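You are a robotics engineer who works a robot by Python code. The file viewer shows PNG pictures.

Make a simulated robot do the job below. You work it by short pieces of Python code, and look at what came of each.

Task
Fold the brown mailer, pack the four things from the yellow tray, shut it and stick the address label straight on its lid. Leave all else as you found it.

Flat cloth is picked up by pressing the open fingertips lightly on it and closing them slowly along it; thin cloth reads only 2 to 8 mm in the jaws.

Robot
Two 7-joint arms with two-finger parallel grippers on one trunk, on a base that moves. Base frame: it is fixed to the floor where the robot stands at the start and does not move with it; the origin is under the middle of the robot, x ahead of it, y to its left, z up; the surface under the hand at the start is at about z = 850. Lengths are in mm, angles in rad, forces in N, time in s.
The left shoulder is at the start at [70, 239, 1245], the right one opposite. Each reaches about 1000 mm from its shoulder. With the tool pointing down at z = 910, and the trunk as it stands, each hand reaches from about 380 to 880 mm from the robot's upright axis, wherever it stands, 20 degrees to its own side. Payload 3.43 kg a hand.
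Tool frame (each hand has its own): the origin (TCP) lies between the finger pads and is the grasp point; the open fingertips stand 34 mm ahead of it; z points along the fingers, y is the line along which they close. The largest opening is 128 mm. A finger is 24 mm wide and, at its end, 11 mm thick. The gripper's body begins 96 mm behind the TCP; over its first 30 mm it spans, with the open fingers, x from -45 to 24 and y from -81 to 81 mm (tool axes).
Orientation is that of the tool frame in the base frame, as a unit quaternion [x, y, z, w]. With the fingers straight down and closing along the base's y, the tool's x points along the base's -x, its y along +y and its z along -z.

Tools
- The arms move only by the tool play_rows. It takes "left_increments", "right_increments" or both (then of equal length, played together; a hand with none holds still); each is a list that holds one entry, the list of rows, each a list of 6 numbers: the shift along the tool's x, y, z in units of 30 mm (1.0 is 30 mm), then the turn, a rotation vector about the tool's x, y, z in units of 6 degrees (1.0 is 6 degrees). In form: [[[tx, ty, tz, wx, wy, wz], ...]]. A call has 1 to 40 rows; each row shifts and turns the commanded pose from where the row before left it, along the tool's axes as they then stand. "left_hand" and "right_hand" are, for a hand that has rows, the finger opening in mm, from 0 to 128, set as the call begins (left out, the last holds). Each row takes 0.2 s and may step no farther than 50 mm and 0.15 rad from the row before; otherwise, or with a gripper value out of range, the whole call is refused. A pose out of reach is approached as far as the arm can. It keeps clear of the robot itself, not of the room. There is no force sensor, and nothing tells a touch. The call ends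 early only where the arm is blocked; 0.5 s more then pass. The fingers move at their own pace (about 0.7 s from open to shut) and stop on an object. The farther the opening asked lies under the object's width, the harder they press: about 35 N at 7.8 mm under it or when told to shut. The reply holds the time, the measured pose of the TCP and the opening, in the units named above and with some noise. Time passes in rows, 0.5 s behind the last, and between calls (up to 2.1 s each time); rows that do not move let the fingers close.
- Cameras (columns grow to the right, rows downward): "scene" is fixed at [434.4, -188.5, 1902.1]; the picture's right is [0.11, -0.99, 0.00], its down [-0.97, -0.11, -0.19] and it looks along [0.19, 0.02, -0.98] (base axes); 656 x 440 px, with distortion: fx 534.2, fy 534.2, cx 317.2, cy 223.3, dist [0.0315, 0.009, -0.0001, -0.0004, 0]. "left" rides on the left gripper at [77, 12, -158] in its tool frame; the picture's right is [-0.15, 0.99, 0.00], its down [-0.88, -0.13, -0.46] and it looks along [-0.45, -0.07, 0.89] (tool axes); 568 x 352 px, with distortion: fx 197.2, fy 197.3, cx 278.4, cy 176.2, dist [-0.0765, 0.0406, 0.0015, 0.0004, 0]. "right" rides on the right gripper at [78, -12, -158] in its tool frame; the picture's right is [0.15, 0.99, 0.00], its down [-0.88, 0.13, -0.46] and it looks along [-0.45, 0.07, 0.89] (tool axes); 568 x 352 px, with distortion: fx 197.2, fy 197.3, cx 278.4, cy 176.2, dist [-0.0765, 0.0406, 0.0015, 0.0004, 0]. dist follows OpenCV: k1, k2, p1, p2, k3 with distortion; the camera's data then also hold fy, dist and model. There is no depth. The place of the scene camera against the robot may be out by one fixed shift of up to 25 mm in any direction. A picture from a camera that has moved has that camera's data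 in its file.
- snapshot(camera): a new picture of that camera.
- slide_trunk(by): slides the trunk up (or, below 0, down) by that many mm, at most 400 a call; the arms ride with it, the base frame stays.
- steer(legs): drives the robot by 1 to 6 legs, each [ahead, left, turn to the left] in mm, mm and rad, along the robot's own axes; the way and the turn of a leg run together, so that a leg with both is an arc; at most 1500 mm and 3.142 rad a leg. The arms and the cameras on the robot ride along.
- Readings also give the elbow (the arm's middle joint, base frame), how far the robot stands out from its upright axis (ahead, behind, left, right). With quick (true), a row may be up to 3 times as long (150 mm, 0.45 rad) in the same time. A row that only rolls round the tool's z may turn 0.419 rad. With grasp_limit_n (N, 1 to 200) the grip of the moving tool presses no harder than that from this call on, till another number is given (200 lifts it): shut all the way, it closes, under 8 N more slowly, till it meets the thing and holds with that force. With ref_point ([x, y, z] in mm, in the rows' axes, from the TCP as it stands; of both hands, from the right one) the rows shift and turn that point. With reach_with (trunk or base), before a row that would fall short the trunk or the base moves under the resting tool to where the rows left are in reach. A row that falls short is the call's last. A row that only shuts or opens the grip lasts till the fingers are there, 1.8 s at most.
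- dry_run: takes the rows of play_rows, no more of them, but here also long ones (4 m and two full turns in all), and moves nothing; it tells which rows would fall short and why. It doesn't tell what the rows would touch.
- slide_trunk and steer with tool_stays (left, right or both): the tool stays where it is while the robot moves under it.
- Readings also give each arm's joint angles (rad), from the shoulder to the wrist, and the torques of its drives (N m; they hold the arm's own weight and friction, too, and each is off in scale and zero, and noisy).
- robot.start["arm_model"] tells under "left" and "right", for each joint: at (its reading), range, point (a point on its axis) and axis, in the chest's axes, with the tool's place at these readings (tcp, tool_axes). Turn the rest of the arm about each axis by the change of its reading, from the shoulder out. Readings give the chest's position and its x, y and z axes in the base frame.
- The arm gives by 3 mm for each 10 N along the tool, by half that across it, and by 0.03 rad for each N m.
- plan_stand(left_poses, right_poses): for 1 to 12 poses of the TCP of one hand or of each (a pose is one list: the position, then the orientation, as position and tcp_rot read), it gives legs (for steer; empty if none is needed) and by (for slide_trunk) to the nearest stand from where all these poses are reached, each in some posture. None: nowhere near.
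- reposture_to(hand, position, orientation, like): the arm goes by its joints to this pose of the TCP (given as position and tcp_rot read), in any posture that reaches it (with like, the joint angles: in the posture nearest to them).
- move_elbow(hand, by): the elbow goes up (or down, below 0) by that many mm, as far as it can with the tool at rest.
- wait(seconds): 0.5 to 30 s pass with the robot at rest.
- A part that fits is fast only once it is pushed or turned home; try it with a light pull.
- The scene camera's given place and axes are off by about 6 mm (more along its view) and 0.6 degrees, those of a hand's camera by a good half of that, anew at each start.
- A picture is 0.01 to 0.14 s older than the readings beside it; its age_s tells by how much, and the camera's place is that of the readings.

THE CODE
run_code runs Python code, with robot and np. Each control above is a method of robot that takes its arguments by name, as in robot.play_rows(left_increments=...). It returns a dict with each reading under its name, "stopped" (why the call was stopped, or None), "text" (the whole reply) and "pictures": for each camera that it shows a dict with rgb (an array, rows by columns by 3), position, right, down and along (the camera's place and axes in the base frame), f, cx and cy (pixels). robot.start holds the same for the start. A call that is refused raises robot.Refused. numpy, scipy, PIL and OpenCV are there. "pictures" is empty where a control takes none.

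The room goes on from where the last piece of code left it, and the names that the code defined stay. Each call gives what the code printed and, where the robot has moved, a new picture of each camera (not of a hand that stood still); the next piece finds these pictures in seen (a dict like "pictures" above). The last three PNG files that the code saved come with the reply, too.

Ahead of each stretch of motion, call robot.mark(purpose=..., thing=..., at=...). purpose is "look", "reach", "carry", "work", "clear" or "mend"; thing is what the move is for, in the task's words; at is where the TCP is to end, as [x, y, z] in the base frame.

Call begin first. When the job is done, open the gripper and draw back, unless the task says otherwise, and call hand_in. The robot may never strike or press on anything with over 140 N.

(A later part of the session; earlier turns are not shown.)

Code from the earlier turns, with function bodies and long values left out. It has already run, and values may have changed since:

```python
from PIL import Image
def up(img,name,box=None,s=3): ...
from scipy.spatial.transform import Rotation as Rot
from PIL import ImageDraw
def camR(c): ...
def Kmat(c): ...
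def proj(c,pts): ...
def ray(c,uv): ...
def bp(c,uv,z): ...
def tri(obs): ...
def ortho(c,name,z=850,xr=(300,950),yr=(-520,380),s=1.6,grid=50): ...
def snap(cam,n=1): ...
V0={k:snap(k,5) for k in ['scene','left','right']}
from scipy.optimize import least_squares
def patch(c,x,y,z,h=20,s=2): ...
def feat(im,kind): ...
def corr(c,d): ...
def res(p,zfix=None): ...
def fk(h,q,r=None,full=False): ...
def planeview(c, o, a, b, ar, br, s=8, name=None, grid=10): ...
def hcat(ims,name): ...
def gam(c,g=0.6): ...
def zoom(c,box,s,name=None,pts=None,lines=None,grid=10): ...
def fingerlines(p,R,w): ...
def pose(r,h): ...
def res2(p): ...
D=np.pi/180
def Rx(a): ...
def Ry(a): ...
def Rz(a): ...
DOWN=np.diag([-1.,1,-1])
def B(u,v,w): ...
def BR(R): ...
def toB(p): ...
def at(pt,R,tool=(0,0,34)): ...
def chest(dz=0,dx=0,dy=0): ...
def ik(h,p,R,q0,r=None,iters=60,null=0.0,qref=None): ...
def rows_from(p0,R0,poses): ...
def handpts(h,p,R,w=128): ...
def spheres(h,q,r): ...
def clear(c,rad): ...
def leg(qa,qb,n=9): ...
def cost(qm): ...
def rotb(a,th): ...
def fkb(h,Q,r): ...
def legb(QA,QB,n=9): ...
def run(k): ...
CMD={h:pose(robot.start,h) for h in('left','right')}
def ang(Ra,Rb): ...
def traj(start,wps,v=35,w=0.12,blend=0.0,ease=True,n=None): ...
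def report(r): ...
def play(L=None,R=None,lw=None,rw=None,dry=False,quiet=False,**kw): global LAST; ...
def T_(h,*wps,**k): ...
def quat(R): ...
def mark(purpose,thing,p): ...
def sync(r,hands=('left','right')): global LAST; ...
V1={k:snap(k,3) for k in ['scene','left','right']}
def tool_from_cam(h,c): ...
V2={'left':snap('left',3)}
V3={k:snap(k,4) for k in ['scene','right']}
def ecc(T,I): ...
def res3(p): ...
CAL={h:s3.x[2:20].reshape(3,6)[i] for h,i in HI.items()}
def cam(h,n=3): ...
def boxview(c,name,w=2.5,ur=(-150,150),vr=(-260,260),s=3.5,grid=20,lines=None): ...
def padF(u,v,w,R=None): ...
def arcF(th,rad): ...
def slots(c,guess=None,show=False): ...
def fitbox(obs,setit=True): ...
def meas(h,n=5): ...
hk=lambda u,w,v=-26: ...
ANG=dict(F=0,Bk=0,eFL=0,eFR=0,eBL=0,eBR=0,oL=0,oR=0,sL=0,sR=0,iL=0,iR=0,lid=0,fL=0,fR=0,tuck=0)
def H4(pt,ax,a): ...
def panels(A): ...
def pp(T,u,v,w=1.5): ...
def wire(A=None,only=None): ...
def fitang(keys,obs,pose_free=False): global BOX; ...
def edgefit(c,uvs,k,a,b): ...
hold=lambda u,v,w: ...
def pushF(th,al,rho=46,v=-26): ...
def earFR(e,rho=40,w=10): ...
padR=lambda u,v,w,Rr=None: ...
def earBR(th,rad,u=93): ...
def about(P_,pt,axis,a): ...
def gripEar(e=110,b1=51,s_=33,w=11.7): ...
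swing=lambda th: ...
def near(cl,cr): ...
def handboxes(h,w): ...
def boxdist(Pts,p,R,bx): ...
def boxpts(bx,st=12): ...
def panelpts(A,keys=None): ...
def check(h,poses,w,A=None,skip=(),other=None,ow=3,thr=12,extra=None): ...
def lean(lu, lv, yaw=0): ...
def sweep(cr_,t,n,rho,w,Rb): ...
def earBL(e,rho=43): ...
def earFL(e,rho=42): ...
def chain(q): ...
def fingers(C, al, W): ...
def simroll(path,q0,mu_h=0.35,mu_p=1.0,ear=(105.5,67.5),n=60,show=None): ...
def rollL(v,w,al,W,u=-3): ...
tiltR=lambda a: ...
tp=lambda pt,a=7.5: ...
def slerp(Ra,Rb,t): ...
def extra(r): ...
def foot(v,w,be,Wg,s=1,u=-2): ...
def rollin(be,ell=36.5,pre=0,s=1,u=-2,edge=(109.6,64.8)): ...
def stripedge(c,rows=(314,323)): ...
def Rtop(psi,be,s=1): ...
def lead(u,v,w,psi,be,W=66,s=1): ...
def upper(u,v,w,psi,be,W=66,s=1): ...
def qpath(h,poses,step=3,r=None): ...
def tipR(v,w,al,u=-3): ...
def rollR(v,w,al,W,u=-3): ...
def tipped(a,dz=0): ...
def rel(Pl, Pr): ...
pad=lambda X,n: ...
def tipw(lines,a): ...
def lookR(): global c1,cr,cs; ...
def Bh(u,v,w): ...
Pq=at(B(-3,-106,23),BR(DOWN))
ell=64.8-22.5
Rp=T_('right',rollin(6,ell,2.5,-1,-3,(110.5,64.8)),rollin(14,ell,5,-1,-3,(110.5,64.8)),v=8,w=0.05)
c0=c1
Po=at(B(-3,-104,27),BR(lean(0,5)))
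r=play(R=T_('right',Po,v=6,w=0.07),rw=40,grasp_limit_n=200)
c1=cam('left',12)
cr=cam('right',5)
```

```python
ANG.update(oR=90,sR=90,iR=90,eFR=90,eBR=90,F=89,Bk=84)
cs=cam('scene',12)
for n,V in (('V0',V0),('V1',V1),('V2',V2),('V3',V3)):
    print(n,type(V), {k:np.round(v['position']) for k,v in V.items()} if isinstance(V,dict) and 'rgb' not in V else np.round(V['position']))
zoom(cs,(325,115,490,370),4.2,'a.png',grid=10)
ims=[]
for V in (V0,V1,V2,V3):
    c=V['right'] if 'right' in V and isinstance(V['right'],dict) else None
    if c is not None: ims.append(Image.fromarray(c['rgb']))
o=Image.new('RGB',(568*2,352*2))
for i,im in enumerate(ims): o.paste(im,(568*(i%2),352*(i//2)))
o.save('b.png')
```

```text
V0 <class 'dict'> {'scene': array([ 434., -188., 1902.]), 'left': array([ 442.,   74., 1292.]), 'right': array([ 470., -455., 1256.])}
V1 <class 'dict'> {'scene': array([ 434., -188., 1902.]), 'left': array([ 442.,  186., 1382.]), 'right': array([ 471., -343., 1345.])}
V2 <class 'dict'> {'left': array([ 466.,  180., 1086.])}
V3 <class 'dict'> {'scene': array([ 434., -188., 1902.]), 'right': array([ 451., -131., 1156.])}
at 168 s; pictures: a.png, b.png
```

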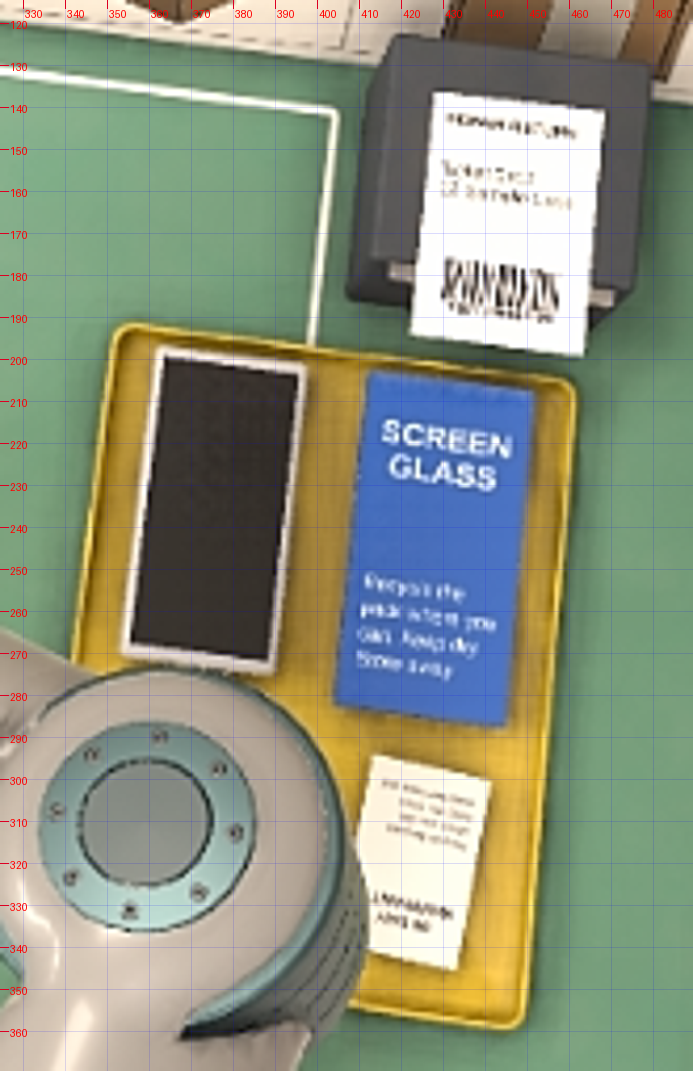

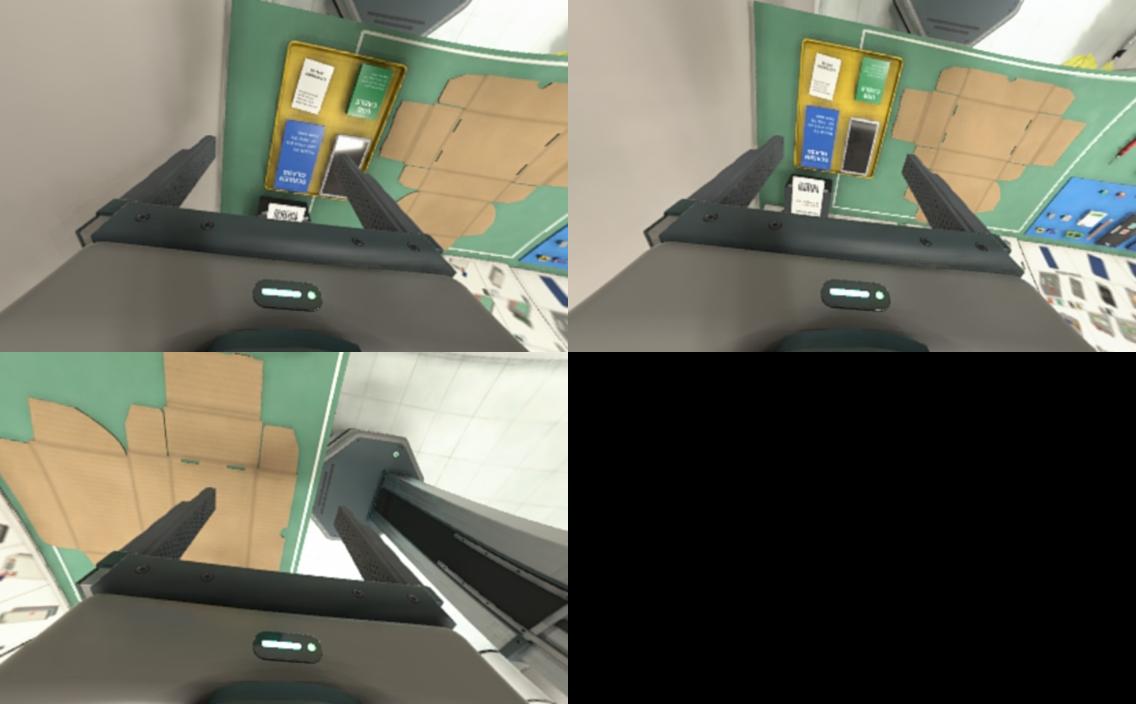

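```python
v0s=corr(V0['scene'],CAL['scene']); v1s=corr(V1['scene'],CAL['scene']); v3s=corr(V3['scene'],CAL['scene']); v0r=corr(V0['right'],CAL['right']); v1r=corr(V1['right'],CAL['right'])
cr=cam('right',12)
hcat([zoom(v0s,(330,185,470,370),3.3,grid=10),zoom(v1s,(330,185,470,370),3.3,grid=10),zoom(v3s,(330,185,470,370),3.3,grid=10)],'a.png')
zoom(v0r,(260,35,415,205),6.5,'b.png',grid=10)
zoom(gam(cr,0.75),(0,0,120,300),4,'c.png',grid=10)
```

```text
at 168 s; pictures: a.png, b.png, c.png
```

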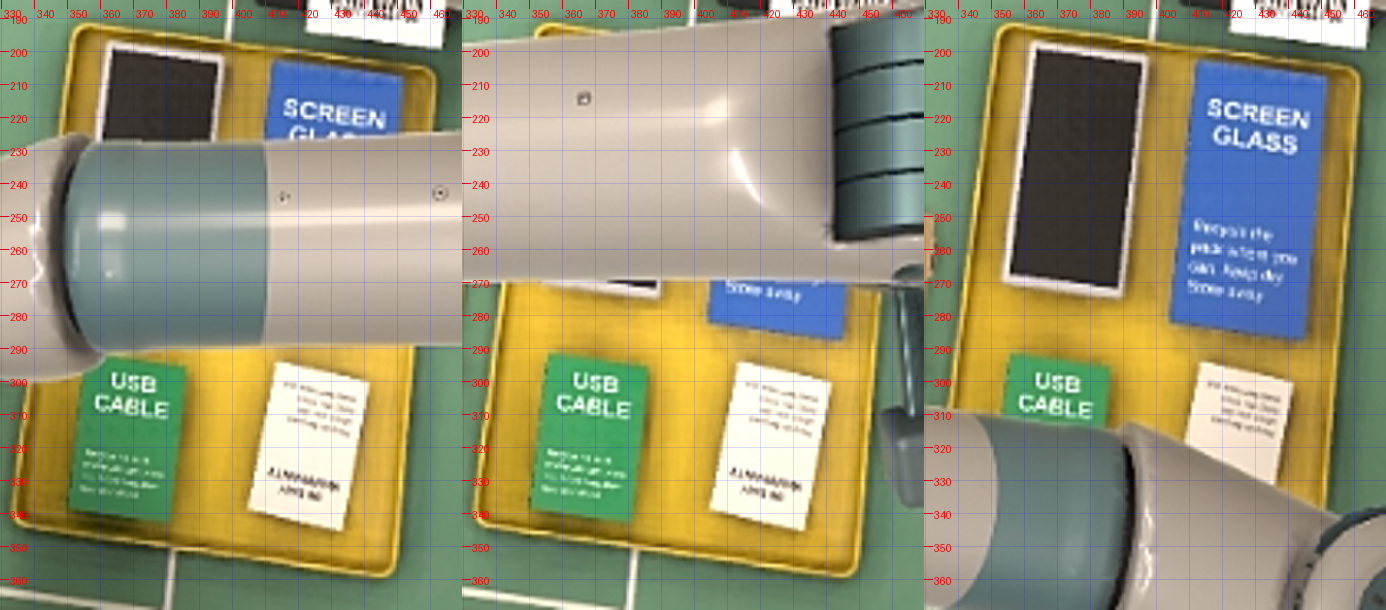

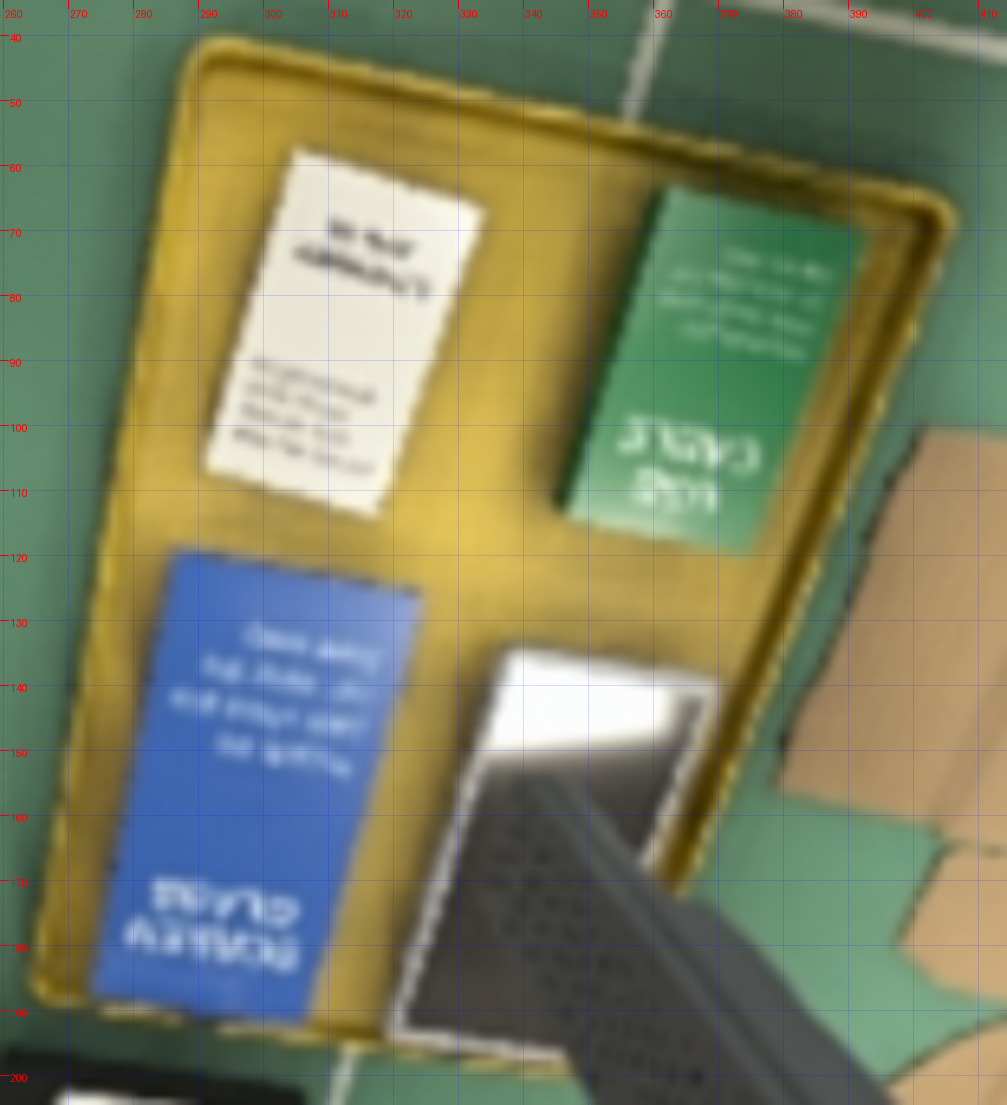

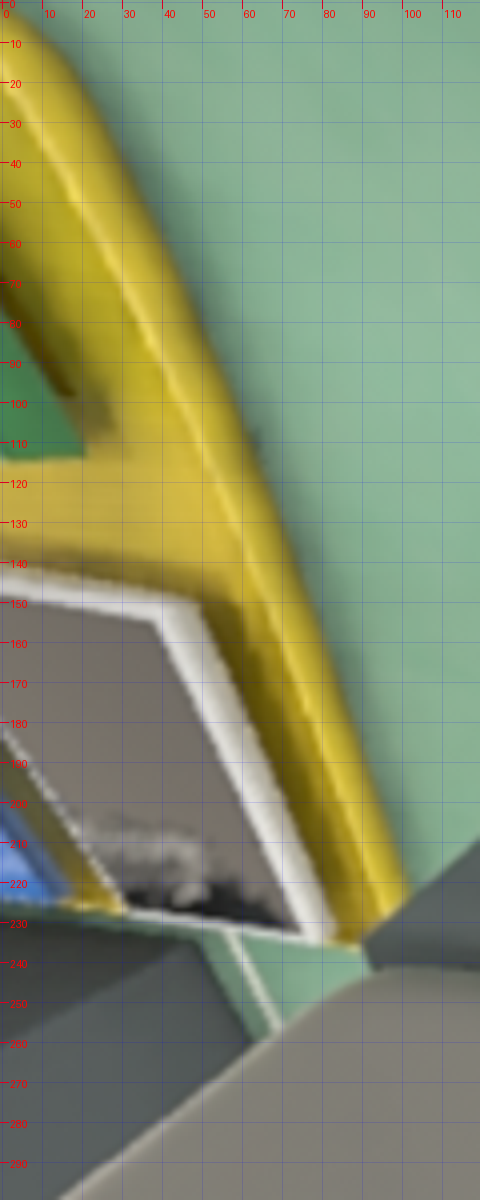

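```python
def rect(x):
    cx,cy,Lx,Wy,a,z=x; return np.array([np.r_[np.array([cx,cy])+Rz(a)[:2,:2]@np.array([sx*Lx/2,sy*Wy/2]),z] for sx,sy in((1,1),(1,-1),(-1,-1),(-1,1))])
PK={'phone':([(362.1,196.9),(397.6,200.9),(389.7,275.7),(353.1,270.9)],[None,(318.9,194.2),(337.7,134.0),(370.6,139.4)]),
'glass':([(412.1,202.8),(452.1,207.6),(445.0,287.8),(403.8,282.6)],[(306.9,192.3),(273.0,187.6),(286.0,118.5),(324.6,125.9)]),
'card':([(412.8,294.3),(441.6,300.0),(433.3,345.5),(404.3,338.4)],[(317.8,114.3),(290.6,106.8),(304.9,57.0),(334.6,66.5)]),
'usb':([(355.6,291.5),(386.5,295.7),(381.6,342.7),(350.1,338.7)],[(375.2,120.0),(346.6,113.9),(362.4,62.5),(393.7,69.7)])}
IT={}
for k,(a,b) in PK.items():
    def f(x):
        P_=rect(x); o=[]
        for c,uv in((cs,a),(v0r,b)):
            for p,q in zip(P_,uv):
                if q: o+=list(proj(c,p)[0]-q)
        return np.array(o)
    c0_=np.mean([bp(cs,q,860).ravel() for q in a],0)
    s=least_squares(f,[c0_[0],c0_[1],120,70,0,860]); IT[k]=s.x; print(k,s.x.round(1),'res',np.abs(s.fun).max().round(1))
# phone side in the present right picture: top and bottom of its near-left corner
print('phone top corner',tri([(cr,(41.5,149.5)),(cs,(353.1,270.9))]),'bottom',tri([(cr,(49,150)),(cs,(353.1,270.9))]))
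print('usb bottom far-left',tri([(cr,(20.5,113.5)),(v1s,(355.6,291.5))]))
zoom(gam(cr,0.75),(0,90,110,250),7,'c.png',grid=10,lines=[list(rect(IT[k]))+[rect(IT[k])[0]] for k in IT])
zoom(v1r,(225,30,345,190),7,'b.png',grid=10,lines=[list(rect(IT[k]))+[rect(IT[k])[0]] for k in IT])
```

```text
phone [ 631.9 -285.7  147.2   70.5   -1.3  873.5] res 0.8
glass [ 625.4 -389.   158.2   78.8   -1.4  870.2] res 0.5
card [ 482.  -388.8   85.9   55.    -6.7  870.3] res 0.8
usb [ 474.5 -285.    87.8   58.5   -1.3  879.6] res 0.3
phone top corner (array([ 559.179, -248.436,  870.881]), [array([-0.5, -0.6]), array([-0.1, -0.4])]) bottom (array([ 560.837, -248.419,  864.898]), [array([-1. , -1.4]), array([-0.2, -0.9])])
usb bottom far-left (array([ 520.138, -257.526,  865.103]), [array([-0., -0.]), array([0., 0.])])
at 168 s; pictures: c.png, b.png
```

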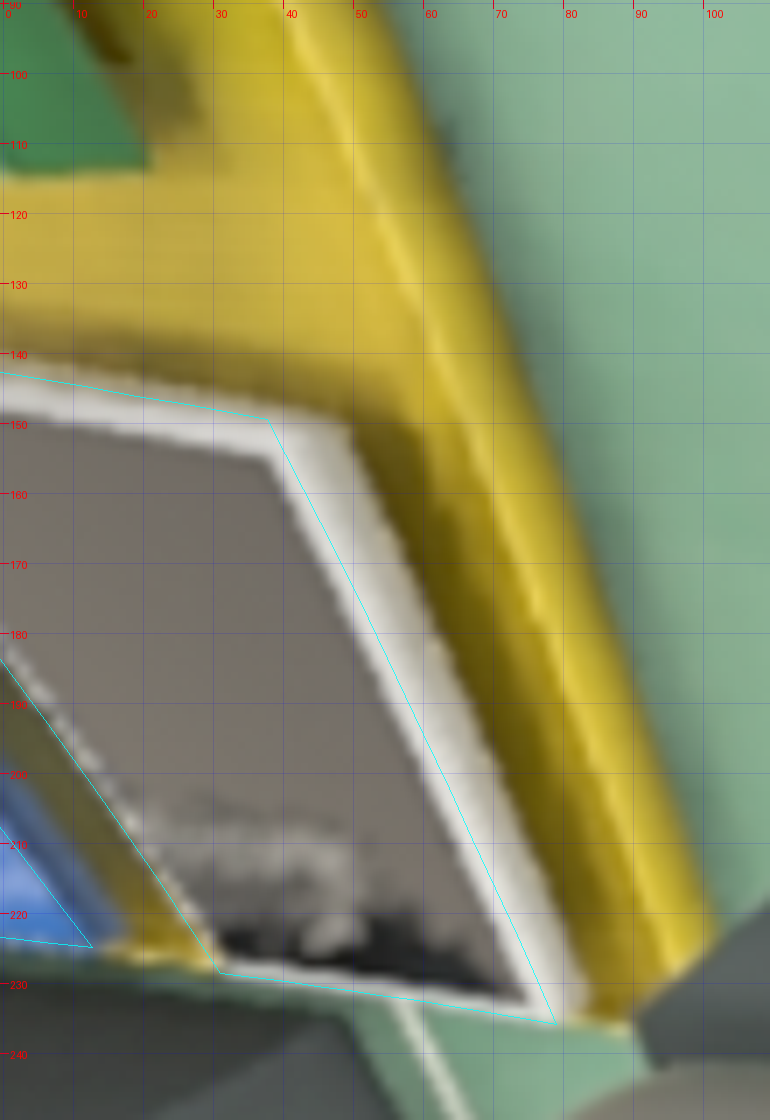

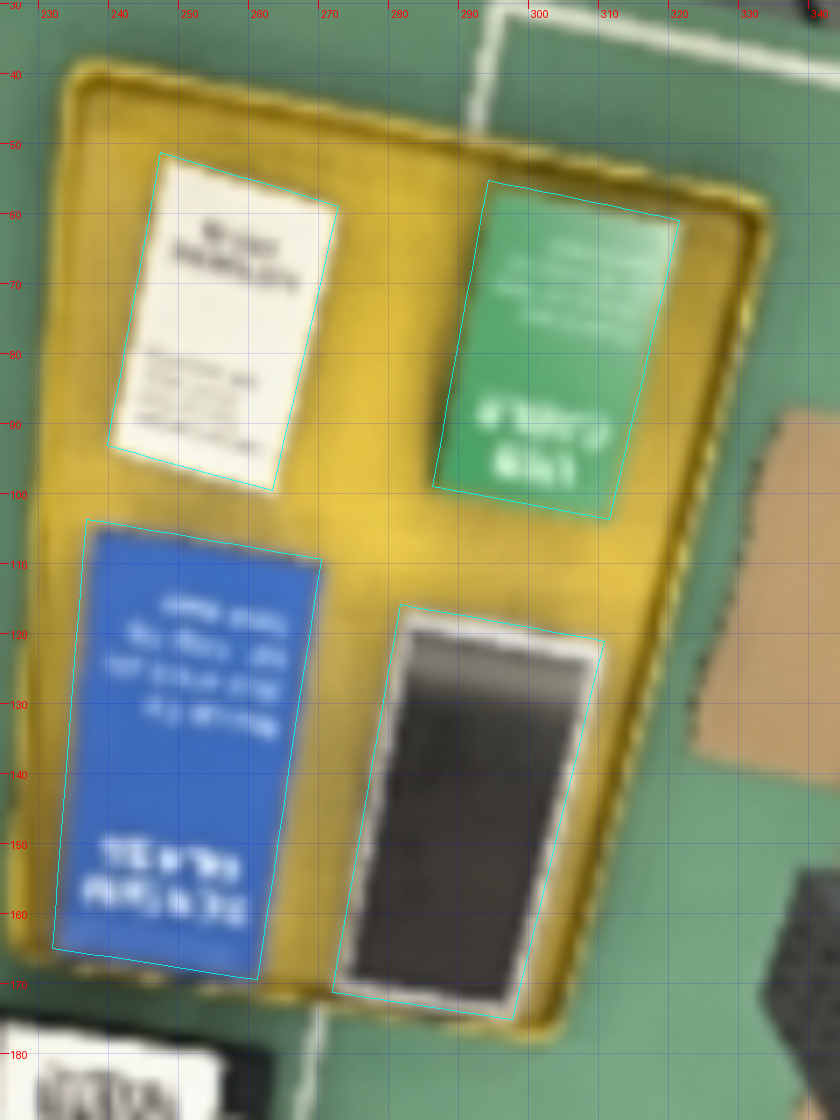

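```python
PLw=at(B(25,215,200),BR(lean(0,12,-90)))
p,R_=CMD['left']; Lp=T_('left',(p+np.array([0,0,52]),R_,22),at(B(0,150,125),slerp(R_,PLw[1],0.4)),PLw,v=30,w=0.13,blend=0.8)
g=IT['glass']; RG=Rz(g[4])@DOWN
PG=at((g[0],g[1],940),RG)
p,R_=CMD['right']; Rp=T_('right',(p+np.array([0,0,55]),R_,22),at((530,-40,965),RG),PG,v=42,blend=0.8)
print(len(Lp),len(Rp)); check('left',Lp,40,thr=10,other=Rp[0]); check('right',Rp,92,thr=10,other=Lp[0])
qpath('right',Rp,4); qpath('left',Lp,4)
rd=play(L=Lp,R=Rp,dry=True)
```

```text
17 15
clear<10: {}
clear<10: {}
0 [ 1.41  0.38 -1.84  1.8   1.34 -1.37  1.47] 0.0 [ 450. -251. 1254.]
4 [ 1.51  0.58 -1.78  1.91  1.44 -1.39  1.37] 0.0 [ 422. -328. 1300.]
8 [ 1.52  0.86 -1.78  1.79  1.49 -1.34  0.97] 0.0 [ 351. -425. 1306.]
12 [ 1.5   0.98 -1.78  1.46  1.56 -1.3   0.51] 0.0 [ 309. -461. 1303.]
14 [ 1.49  0.99 -1.77  1.31  1.6  -1.3   0.35] 0.0 [ 308. -462. 1300.]
0 [ 1.41  0.57 -1.85  1.9  -1.83  1.28 -1.75] 0.0 [ 418.  560. 1257.]
4 [ 1.51  0.64 -1.81  1.98 -1.75  1.31 -1.97] 0.0 [ 409.  585. 1297.]
8 [ 1.57  0.76 -1.8   2.02 -1.69  1.26 -2.56] 0.0 [ 378.  630. 1321.]
12 [ 1.61  0.87 -1.74  1.99 -1.56  1.27 -3.  ] 62.8 [ 348.  663. 1333.]
16 [ 1.31  0.91 -1.25  1.92 -1.57  1.56 -3.  ] 217.6 [ 328.  675. 1264.]
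17 rows: left hand would fall short: row 13, 14, 15, 16, 17 (row 13: joint 7 at its end (1 is at the shoulder); short by 14.0 mm and 0.122 rad; another posture of the arm reaches the last pose; with reach_with the robot looks for a place from which the rows are in reach)
at 168 s; pictures: scene
```

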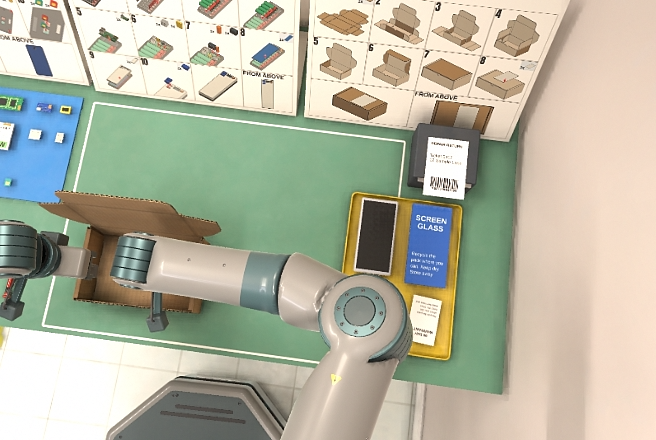

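```python
PLw=at(B(0,195,140),BR(lean(0,0,20)))
p,R_=CMD['left']; Lp=T_('left',(p+np.array([0,0,55]),R_,22),PLw,v=26,w=0.13,blend=0.8)
check('left',Lp,40,thr=10,other=Rp[0])
mark('reach','screen glass pack',at((g[0],g[1],866),RG)[0])
r=play(L=Lp,R=Rp,lw=40,rw=40)
cs=cam('scene',8);cr=cam('right',12);cl=cam('left',8)
zoom(cr,(150,0,450,240),4,'c.png',grid=10,lines=[list(rect(IT[k]))+[rect(IT[k])[0]] for k in IT])
zoom(cs,(40,170,260,330),4.5,'a.png',grid=10,lines=wire(ANG,only=('F','oL','oR','iR','iL','tuck')))
```

```text
clear<10: {}
L tcp [ 514.9  341.2 1022.7] tipB [ -1.2 195.  139.2] err [-1.1  0.  -0.8] [-0.   0.1  0. ] w 39.5 q [ 1.57  0.8  -1.78  2.02 -1.67  1.38 -1.57] elb [ 370.  644. 1325.] tq [33.7  0.2  9.8  0.1 -0.   0.  -0.2]
R tcp [ 625.2 -391.4  976.1] tipB [ 109.3 -537.7   92.6] err [-0.2 -2.4  2.1] [-0.2 -0.2 -0.1] w 39.8 q [ 1.47  1.   -1.75  1.34  1.57 -1.3   0.36] elb [ 301. -466. 1304.] tq [23.1  4.3  9.8  0.5  0.1  0.1  0. ]
t 172.1 chest [-18.4, 116.0, 1335.1] stopped None
at 172 s; pictures: scene, right, left, c.png, a.png
```

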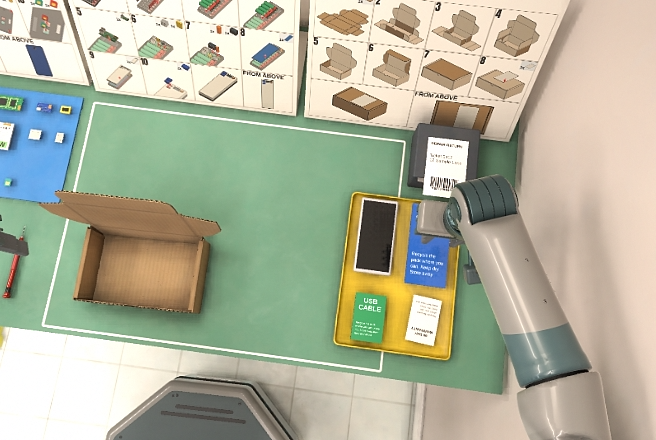

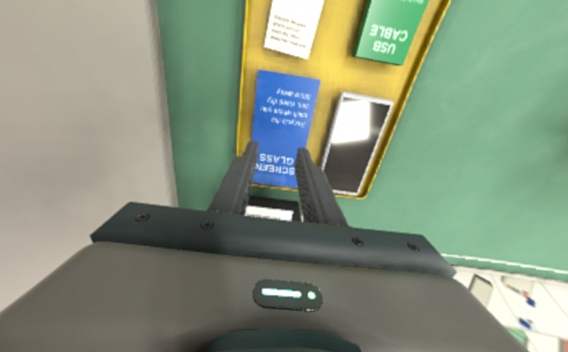

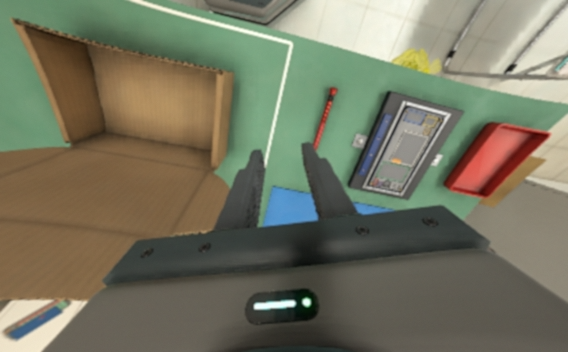

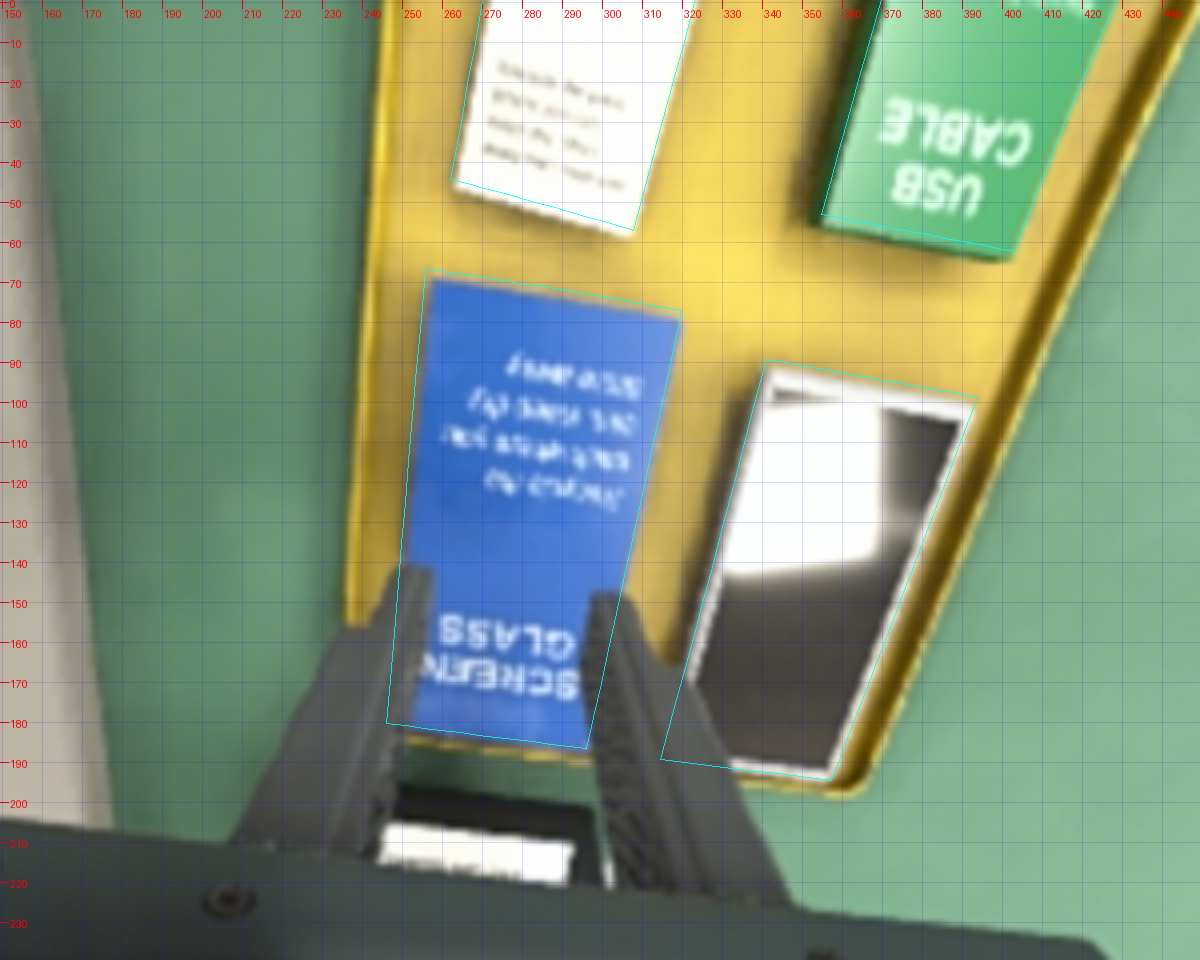

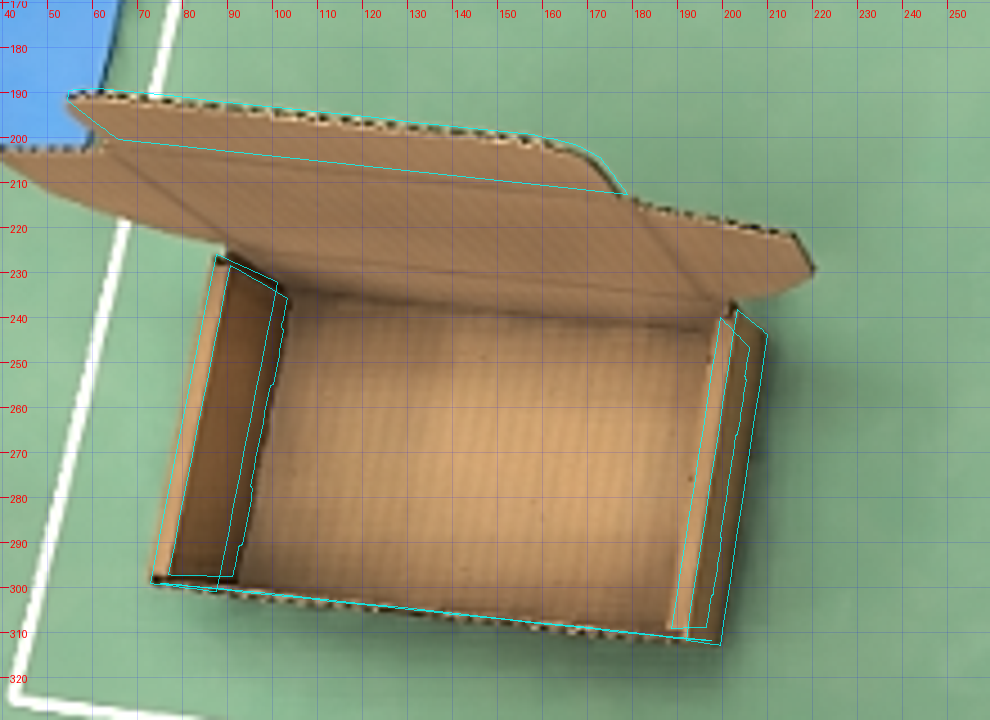

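```python
crG=cr
PK2={'glass':[None,None,(257.5,69.0),(319.5,79.3)],'phone':[(357.8,195.3),None,(341.5,91.0),(393.5,100.5)],'card':[(307.5,59.3),(263,46.8),None,None],'usb':[(402.5,63.8),(355.3,55),None,None]}
PK3={'glass':[(261.0,169.3),(232.3,165.3),(237.8,104.8),(270.0,109.8)],'phone':[(297.5,175.3),(272.3,171.3),(282.3,116.6),(310.5,121.5)],'card':[(263.3,99.7),(240.3,93.5),(247.8,51.5),(272.7,59.0)],'usb':[(311.6,103.6),(286.7,99.2),(294.4,55.7),(321.5,61.3)]}
def pert(c,x):
    c=dict(c); Q=Rot.from_rotvec(x[:3]*D).as_matrix()
    for k in('right','down','along'): c[k]=Q@c[k]
    c['position']=c['position']+x[3:6]; return c
keys=list(PK)
def f(x):
    o=[]; cams=[pert(c,x[24+6*i:30+6*i]) for i,c in enumerate((cs,v0r,crG,v1r))]
    for j,k in enumerate(keys):
        P_=rect(x[6*j:6*j+6])
        for c,uv in zip(cams,(PK[k][0],PK[k][1],PK2[k],PK3[k])):
            for p,q in zip(P_,uv):
                if q: o+=list((proj(c,p)[0]-q)/0.5)
    P_=rect(x[6*keys.index('glass'):][:6])
    for uv in((250.8,183.8),(296.5,188.8)):
        c=cams[2]; n=np.cross(P_[0]-c['position'],P_[1]-c['position']); o.append(ray(c,uv)[0]@n/np.linalg.norm(n)*c['f']/0.5)
    for i in range(4): o+=list(x[24+6*i:27+6*i]/(0.08 if i==0 else 0.25))+list(x[27+6*i:30+6*i]/1.2)
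    return np.array(o)
s=least_squares(f,np.r_[np.concatenate([IT[k] for k in keys]),np.zeros(24)]); sd=np.sqrt(np.diag(np.linalg.inv(s.jac.T@s.jac)))
for j,k in enumerate(keys): IT[k]=s.x[6*j:6*j+6]; print(k,IT[k].round(1),'sd',sd[6*j:6*j+6].round(1))
print(s.x[24:].reshape(4,6).round(2),np.abs(s.fun).max())
print('usb bottom',tri([(crG,(351.5,55.5)),(cs,(386.5,295.7))]))
zoom(gam(crG,0.8),(330,20,440,130),9,'c.png',grid=10)
```

```text
phone [ 633.1 -284.8  147.3   70.2   -1.3  872.1] sd [1.1 1.1 0.8 0.6 0.2 2. ]
glass [ 627.  -388.4  158.9   77.8   -1.4  869.4] sd [1.2 1.  0.9 0.6 0.2 2.3]
card [ 482.8 -388.3   86.3   54.7   -6.7  868.4] sd [1.  1.  0.6 0.6 0.3 2.5]
usb [ 475.2 -284.3   87.8   58.2   -1.3  878.5] sd [1.  1.  0.5 0.5 0.3 1.9]
[[ 0.03 -0.03  0.03  0.48  0.28 -0.17]
 [-0.01 -0.11  0.01 -0.19  0.16  0.23]
 [ 0.05  0.25 -0.2  -0.17 -0.51 -0.43]
 [ 0.02 -0.04  0.02 -0.12  0.06  0.37]] 1.7973300817010318
usb bottom (array([ 518.823, -316.184,  871.162]), [array([-0.1, -0.7]), array([-0.1, -0.4])])
at 172 s; pictures: c.png
```

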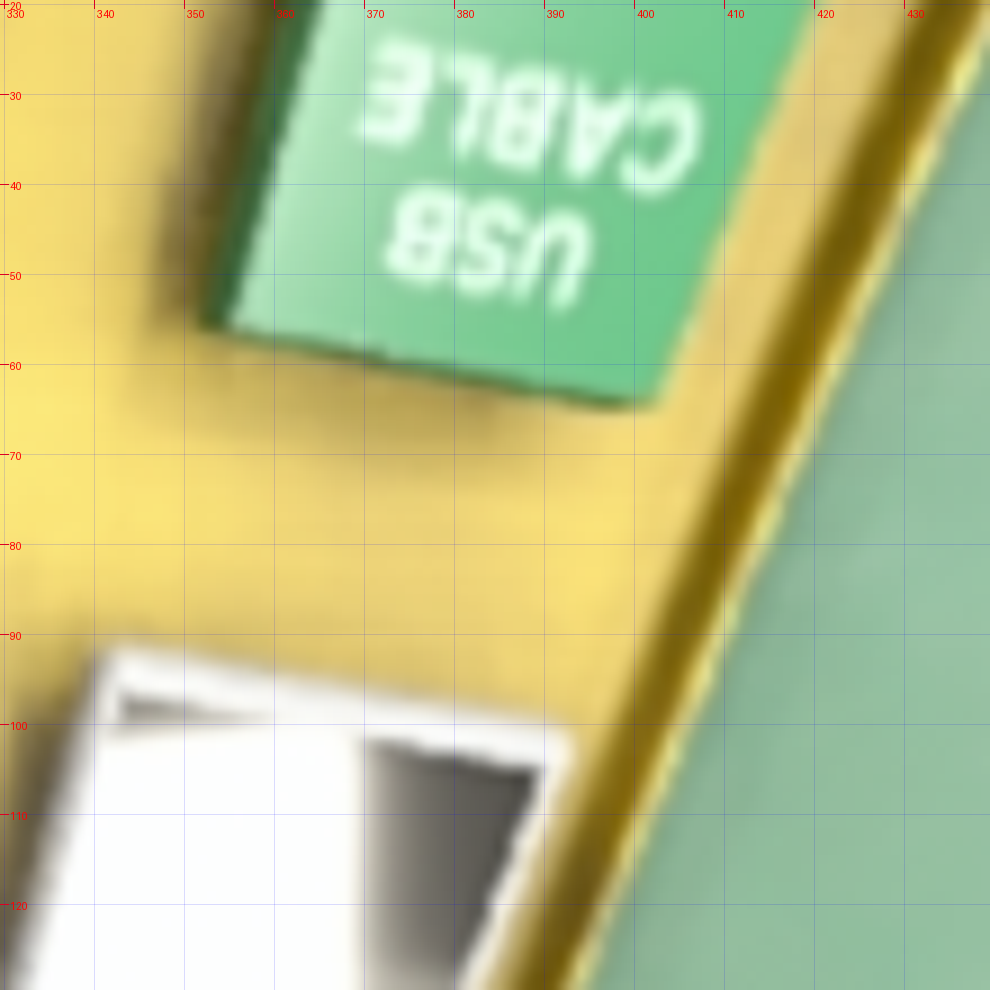

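```python
cams=[pert(c,s.x[24+6*i:30+6*i]) for i,c in enumerate((cs,v0r,crG,v1r))]
csP,v0P,crP,v1P=cams
ax=Rz(-1.35)[:,0]; ay=Rz(-1.35)[:,1]
def prof(c,o,z,yr,xr=(-25,25)):
    im=planeview(c,np.r_[o[:2],z],ay,ax,yr,xr,14,None,0); return im
rows=[]
for z in (862,870):
    ims=[]
    for c in (csP,crP,v0P):
        im=prof(c,IT['phone'][:2],z,(20,70),(-45,-35)); d=ImageDraw.Draw(im)
        for y in range(20,70,5): d.line([((y-20)*14,0),((y-20)*14,10)],fill=(255,0,0)); d.text(((y-20)*14+2,10),str(y),fill=(255,0,0))
        im2=prof(c,IT['glass'][:2],z,(-75,-25),(-45,-35)); d=ImageDraw.Draw(im2)
        for y in range(-75,-25,5): d.line([((y+75)*14,0),((y+75)*14,10)],fill=(255,0,0)); d.text(((y+75)*14+2,10),str(y),fill=(255,0,0))
        o=Image.new('RGB',(1410,140)); o.paste(im2,(0,0)); o.paste(im,(710,0)); rows.append(o)
o=Image.new('RGB',(1410,145*len(rows)))
for i,im in enumerate(rows): o.paste(im,(0,145*i))
o.save('a.png')
```

```text
at 172 s; pictures: a.png
```

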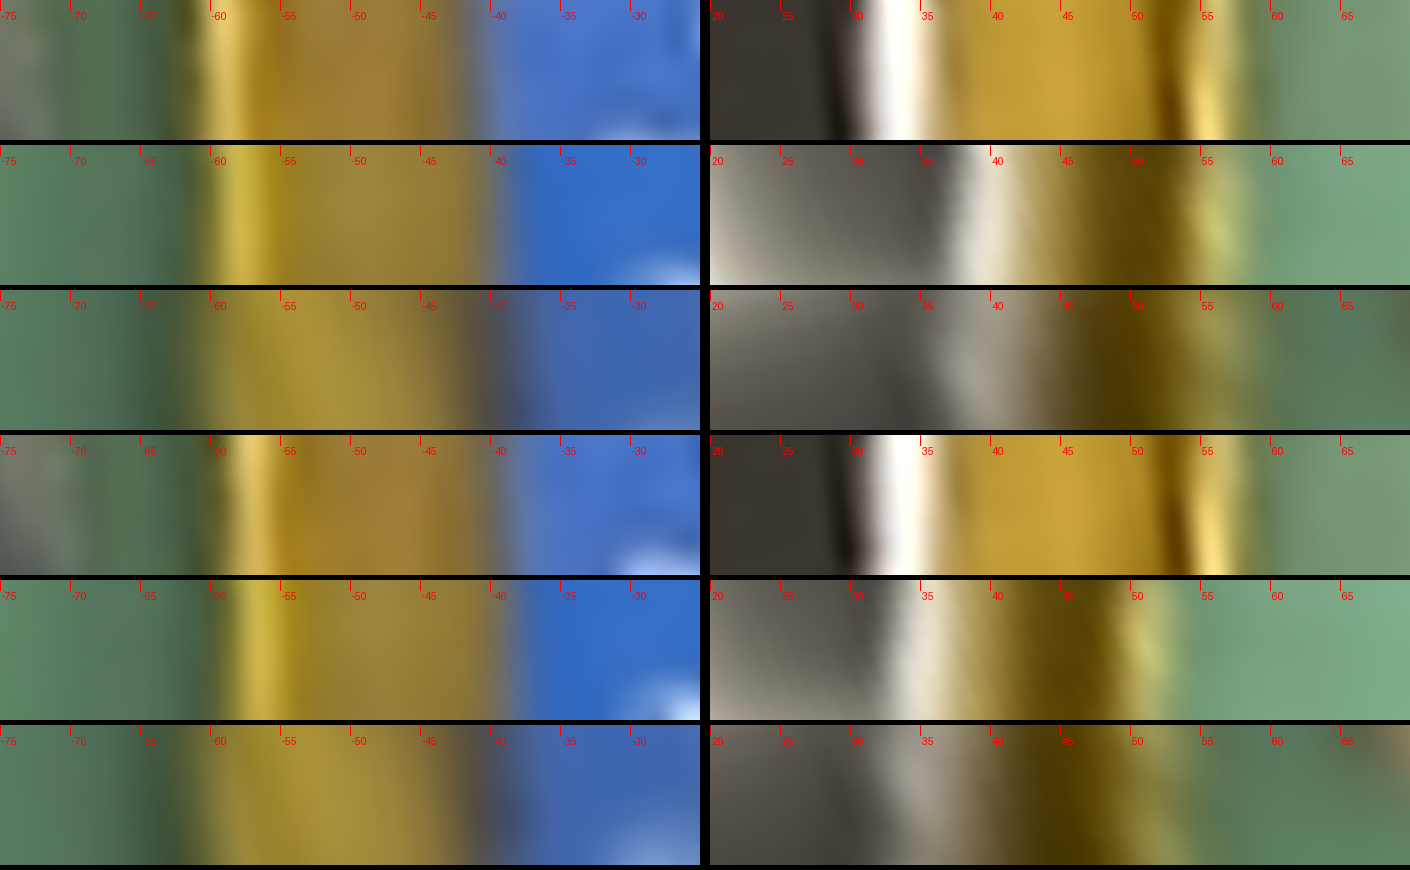

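```python
g=IT['glass']; RG=Rz(g[4])@DOWN
Pg=at((g[0],g[1]+1,862),RG)
r=play(R=T_('right',(Pg[0]+np.array([0,0,22]),RG,22),(*Pg,11),blend=0.6),rw=90)
c0=cam('right',4); pr,Rr=meas('right'); print('tips',(pr+Rr[:,2]*34).round(1))
tp=pose(r,'right')[0]
if abs(tp[2]-Pg[0][2])<3 and np.linalg.norm(tp[:2]-Pg[0][:2])<4:
    r=play(R=[Pg]*2,rw=0,grasp_limit_n=18)
cr=cam('right',5)
hcat([zoom(c0,(190,30,380,230),3.6,grid=10),zoom(cr,(190,30,380,230),3.6,grid=10)],'c.png')
```

```text
L tcp [ 515.   341.3 1022.6] tipB [ -1.1 195.1 139.1] err [-1.   0.1 -0.9] [-0.   0.1  0. ] w 39.5 q [ 1.56  0.8  -1.78  2.01 -1.67  1.38 -1.57] elb [ 370.  644. 1325.] tq [33.2  0.8 10.3  0.3  0.1  0.1 -0.3]
R tcp [ 625.9 -388.1  896.8] tipB [ 110.  -534.4   13.3] err [-1.1 -0.7  0.8] [-0.1 -0.1  0. ] w 89.8 q [ 1.34  0.94 -1.76  1.24  1.56 -1.17  0.34] elb [ 315. -449. 1268.] tq [23.5  6.2  8.5 -0.5  0.2  0.3  0. ]
t 173.9 chest [-18.3, 115.1, 1335.7] stopped None
tips [ 626.3 -388.4  863.5]
L tcp [ 514.9  341.2 1022.6] tipB [ -1.2 195.  139.1] err [-1.1  0.  -0.9] [-0.   0.1  0. ] w 39.5 q [ 1.56  0.8  -1.78  2.01 -1.67  1.38 -1.57] elb [ 370.  644. 1325.] tq [33.4  0.2  9.  -0.9  0.  -0.1 -0.2]
R tcp [ 625.8 -388.2  896.6] tipB [ 110.1 -534.3   13.1] err [-1.2 -0.8  0.6] [ 0.1 -0.5  0. ] w 76.9 q [ 1.34  0.94 -1.76  1.24  1.56 -1.16  0.34] elb [ 314. -450. 1268.] tq [23.4  7.2  8.7 -0.3  0.3  0.2 -0. ]
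t 175.3 chest [-18.5, 115.1, 1335.8] stopped None
at 175 s; pictures: scene, right, c.png
```

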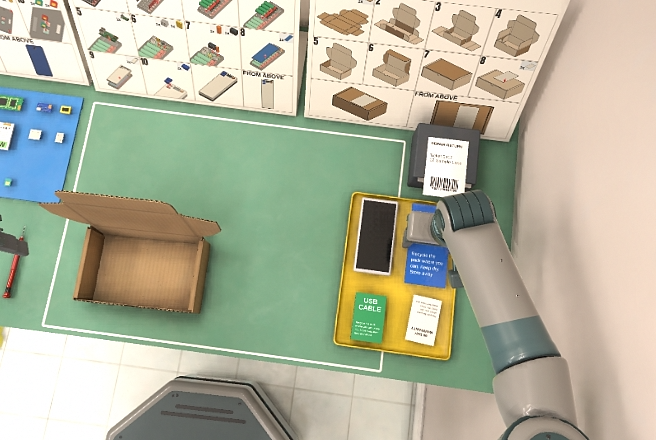

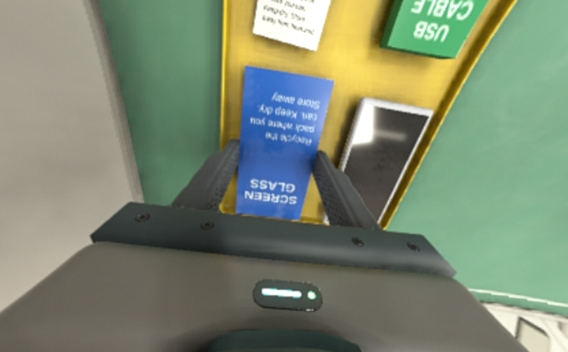

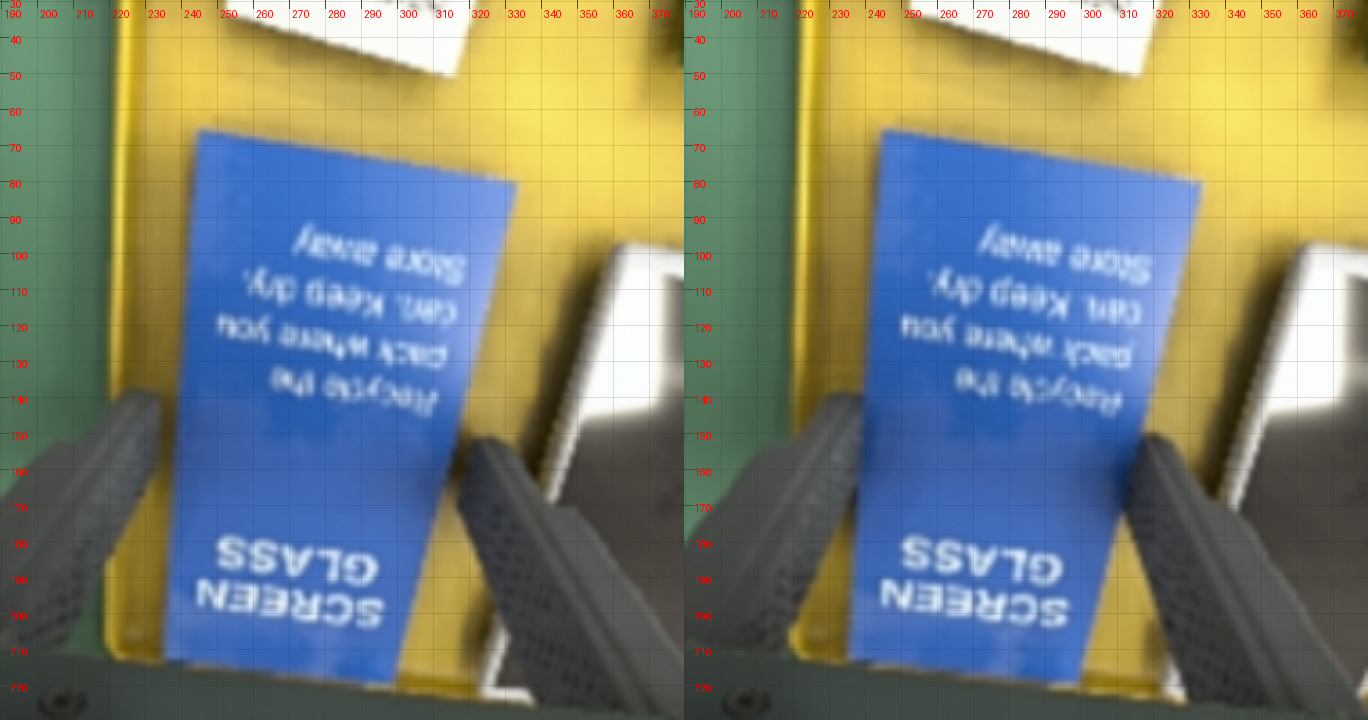

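```python
crG2=cr
RB=BR(lean(0,0,90))
def carry(P0,Pe,zs=950,v=42):
    t0=P0[0]+P0[1][:,2]*34; te=Pe[0]+Pe[1][:,2]*34
    a=np.r_[t0[:2],t0[2]+22]; b=np.r_[t0[:2]+0.08*(te-t0)[:2]+np.array([-12,0]),zs-8]; c=np.r_[te[0],te[1]-150,zs]
    return traj(P0,[(*at(a,P0[1]),12),(*at(b,slerp(P0[1],Pe[1],0.08)),30),at(c,Pe[1]),Pe],v=v,w=0.135,blend=0.8)
Pe=at(B(2,0,88),RB)
Rp=carry(CMD['right'],Pe); print(len(Rp))
check('right',Rp,78,thr=14,ow=40); qpath('right',Rp,4)
rd=play(R=Rp+traj(Pe,[at(B(2,0,2),RB)],v=15),dry=True)
if 'every row' in rd['text']:
    mark('carry','screen glass pack',at(B(2,0,3),RB)[0])
    r=play(R=Rp,rw=0)
    cs=cam('scene',4);cr=cam('right',4);cl=cam('left',4)
    zoom(cr,(130,0,450,240),3.6,'c.png',grid=10,lines=wire(ANG,only=('F','sR','sL','Bk')))
```

```text
21
clear<14: {}
0 [ 1.34  0.93 -1.76  1.21  1.57 -1.18  0.32] 0.0 [ 320. -447. 1265.]
4 [ 1.46  0.99 -1.76  1.45  1.54 -1.28  0.37] 0.0 [ 306. -464. 1300.]
8 [ 1.48  0.92 -1.77  1.71  1.48 -1.31  0.22] 0.0 [ 330. -445. 1304.]
12 [ 1.49  0.75 -1.79  1.86  1.43 -1.33  0.03] 0.0 [ 380. -393. 1303.]
16 [ 1.49  0.5  -1.79  1.89  1.42 -1.35 -0.15] 0.0 [ 435. -302. 1298.]
20 [ 1.46  0.21 -1.77  1.7   1.43 -1.36 -0.05] 0.0 [ 468. -180. 1281.]
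29 rows: every row is in reach
L tcp [ 515.4  343.6 1022.5] tipB [ -0.7 197.3 139. ] err [-0.6  2.4 -1. ] [-0.1  0.1  0. ] w 39.5 q [ 1.56  0.8  -1.78  2.02 -1.67  1.38 -1.57] elb [ 366.  644. 1330.] tq [33.1  0.8  9.   0.3  0.2 -0.1 -0.3]
R tcp [515.4 146.9 970.7] tipB [-0.3  0.8 87.2] err [-2.6  0.7 -0.8] [ 0.2 -0.5  0. ] w 76.9 q [ 1.47  0.21 -1.79  1.73  1.42 -1.34 -0.02] elb [ 469. -181. 1287.] tq [27.2  2.4 10.2  2.   0.4  0.1  0. ]
t 181.0 chest [-17.7, 118.4, 1336.1] stopped None
at 181 s; pictures: scene, right, c.png
```

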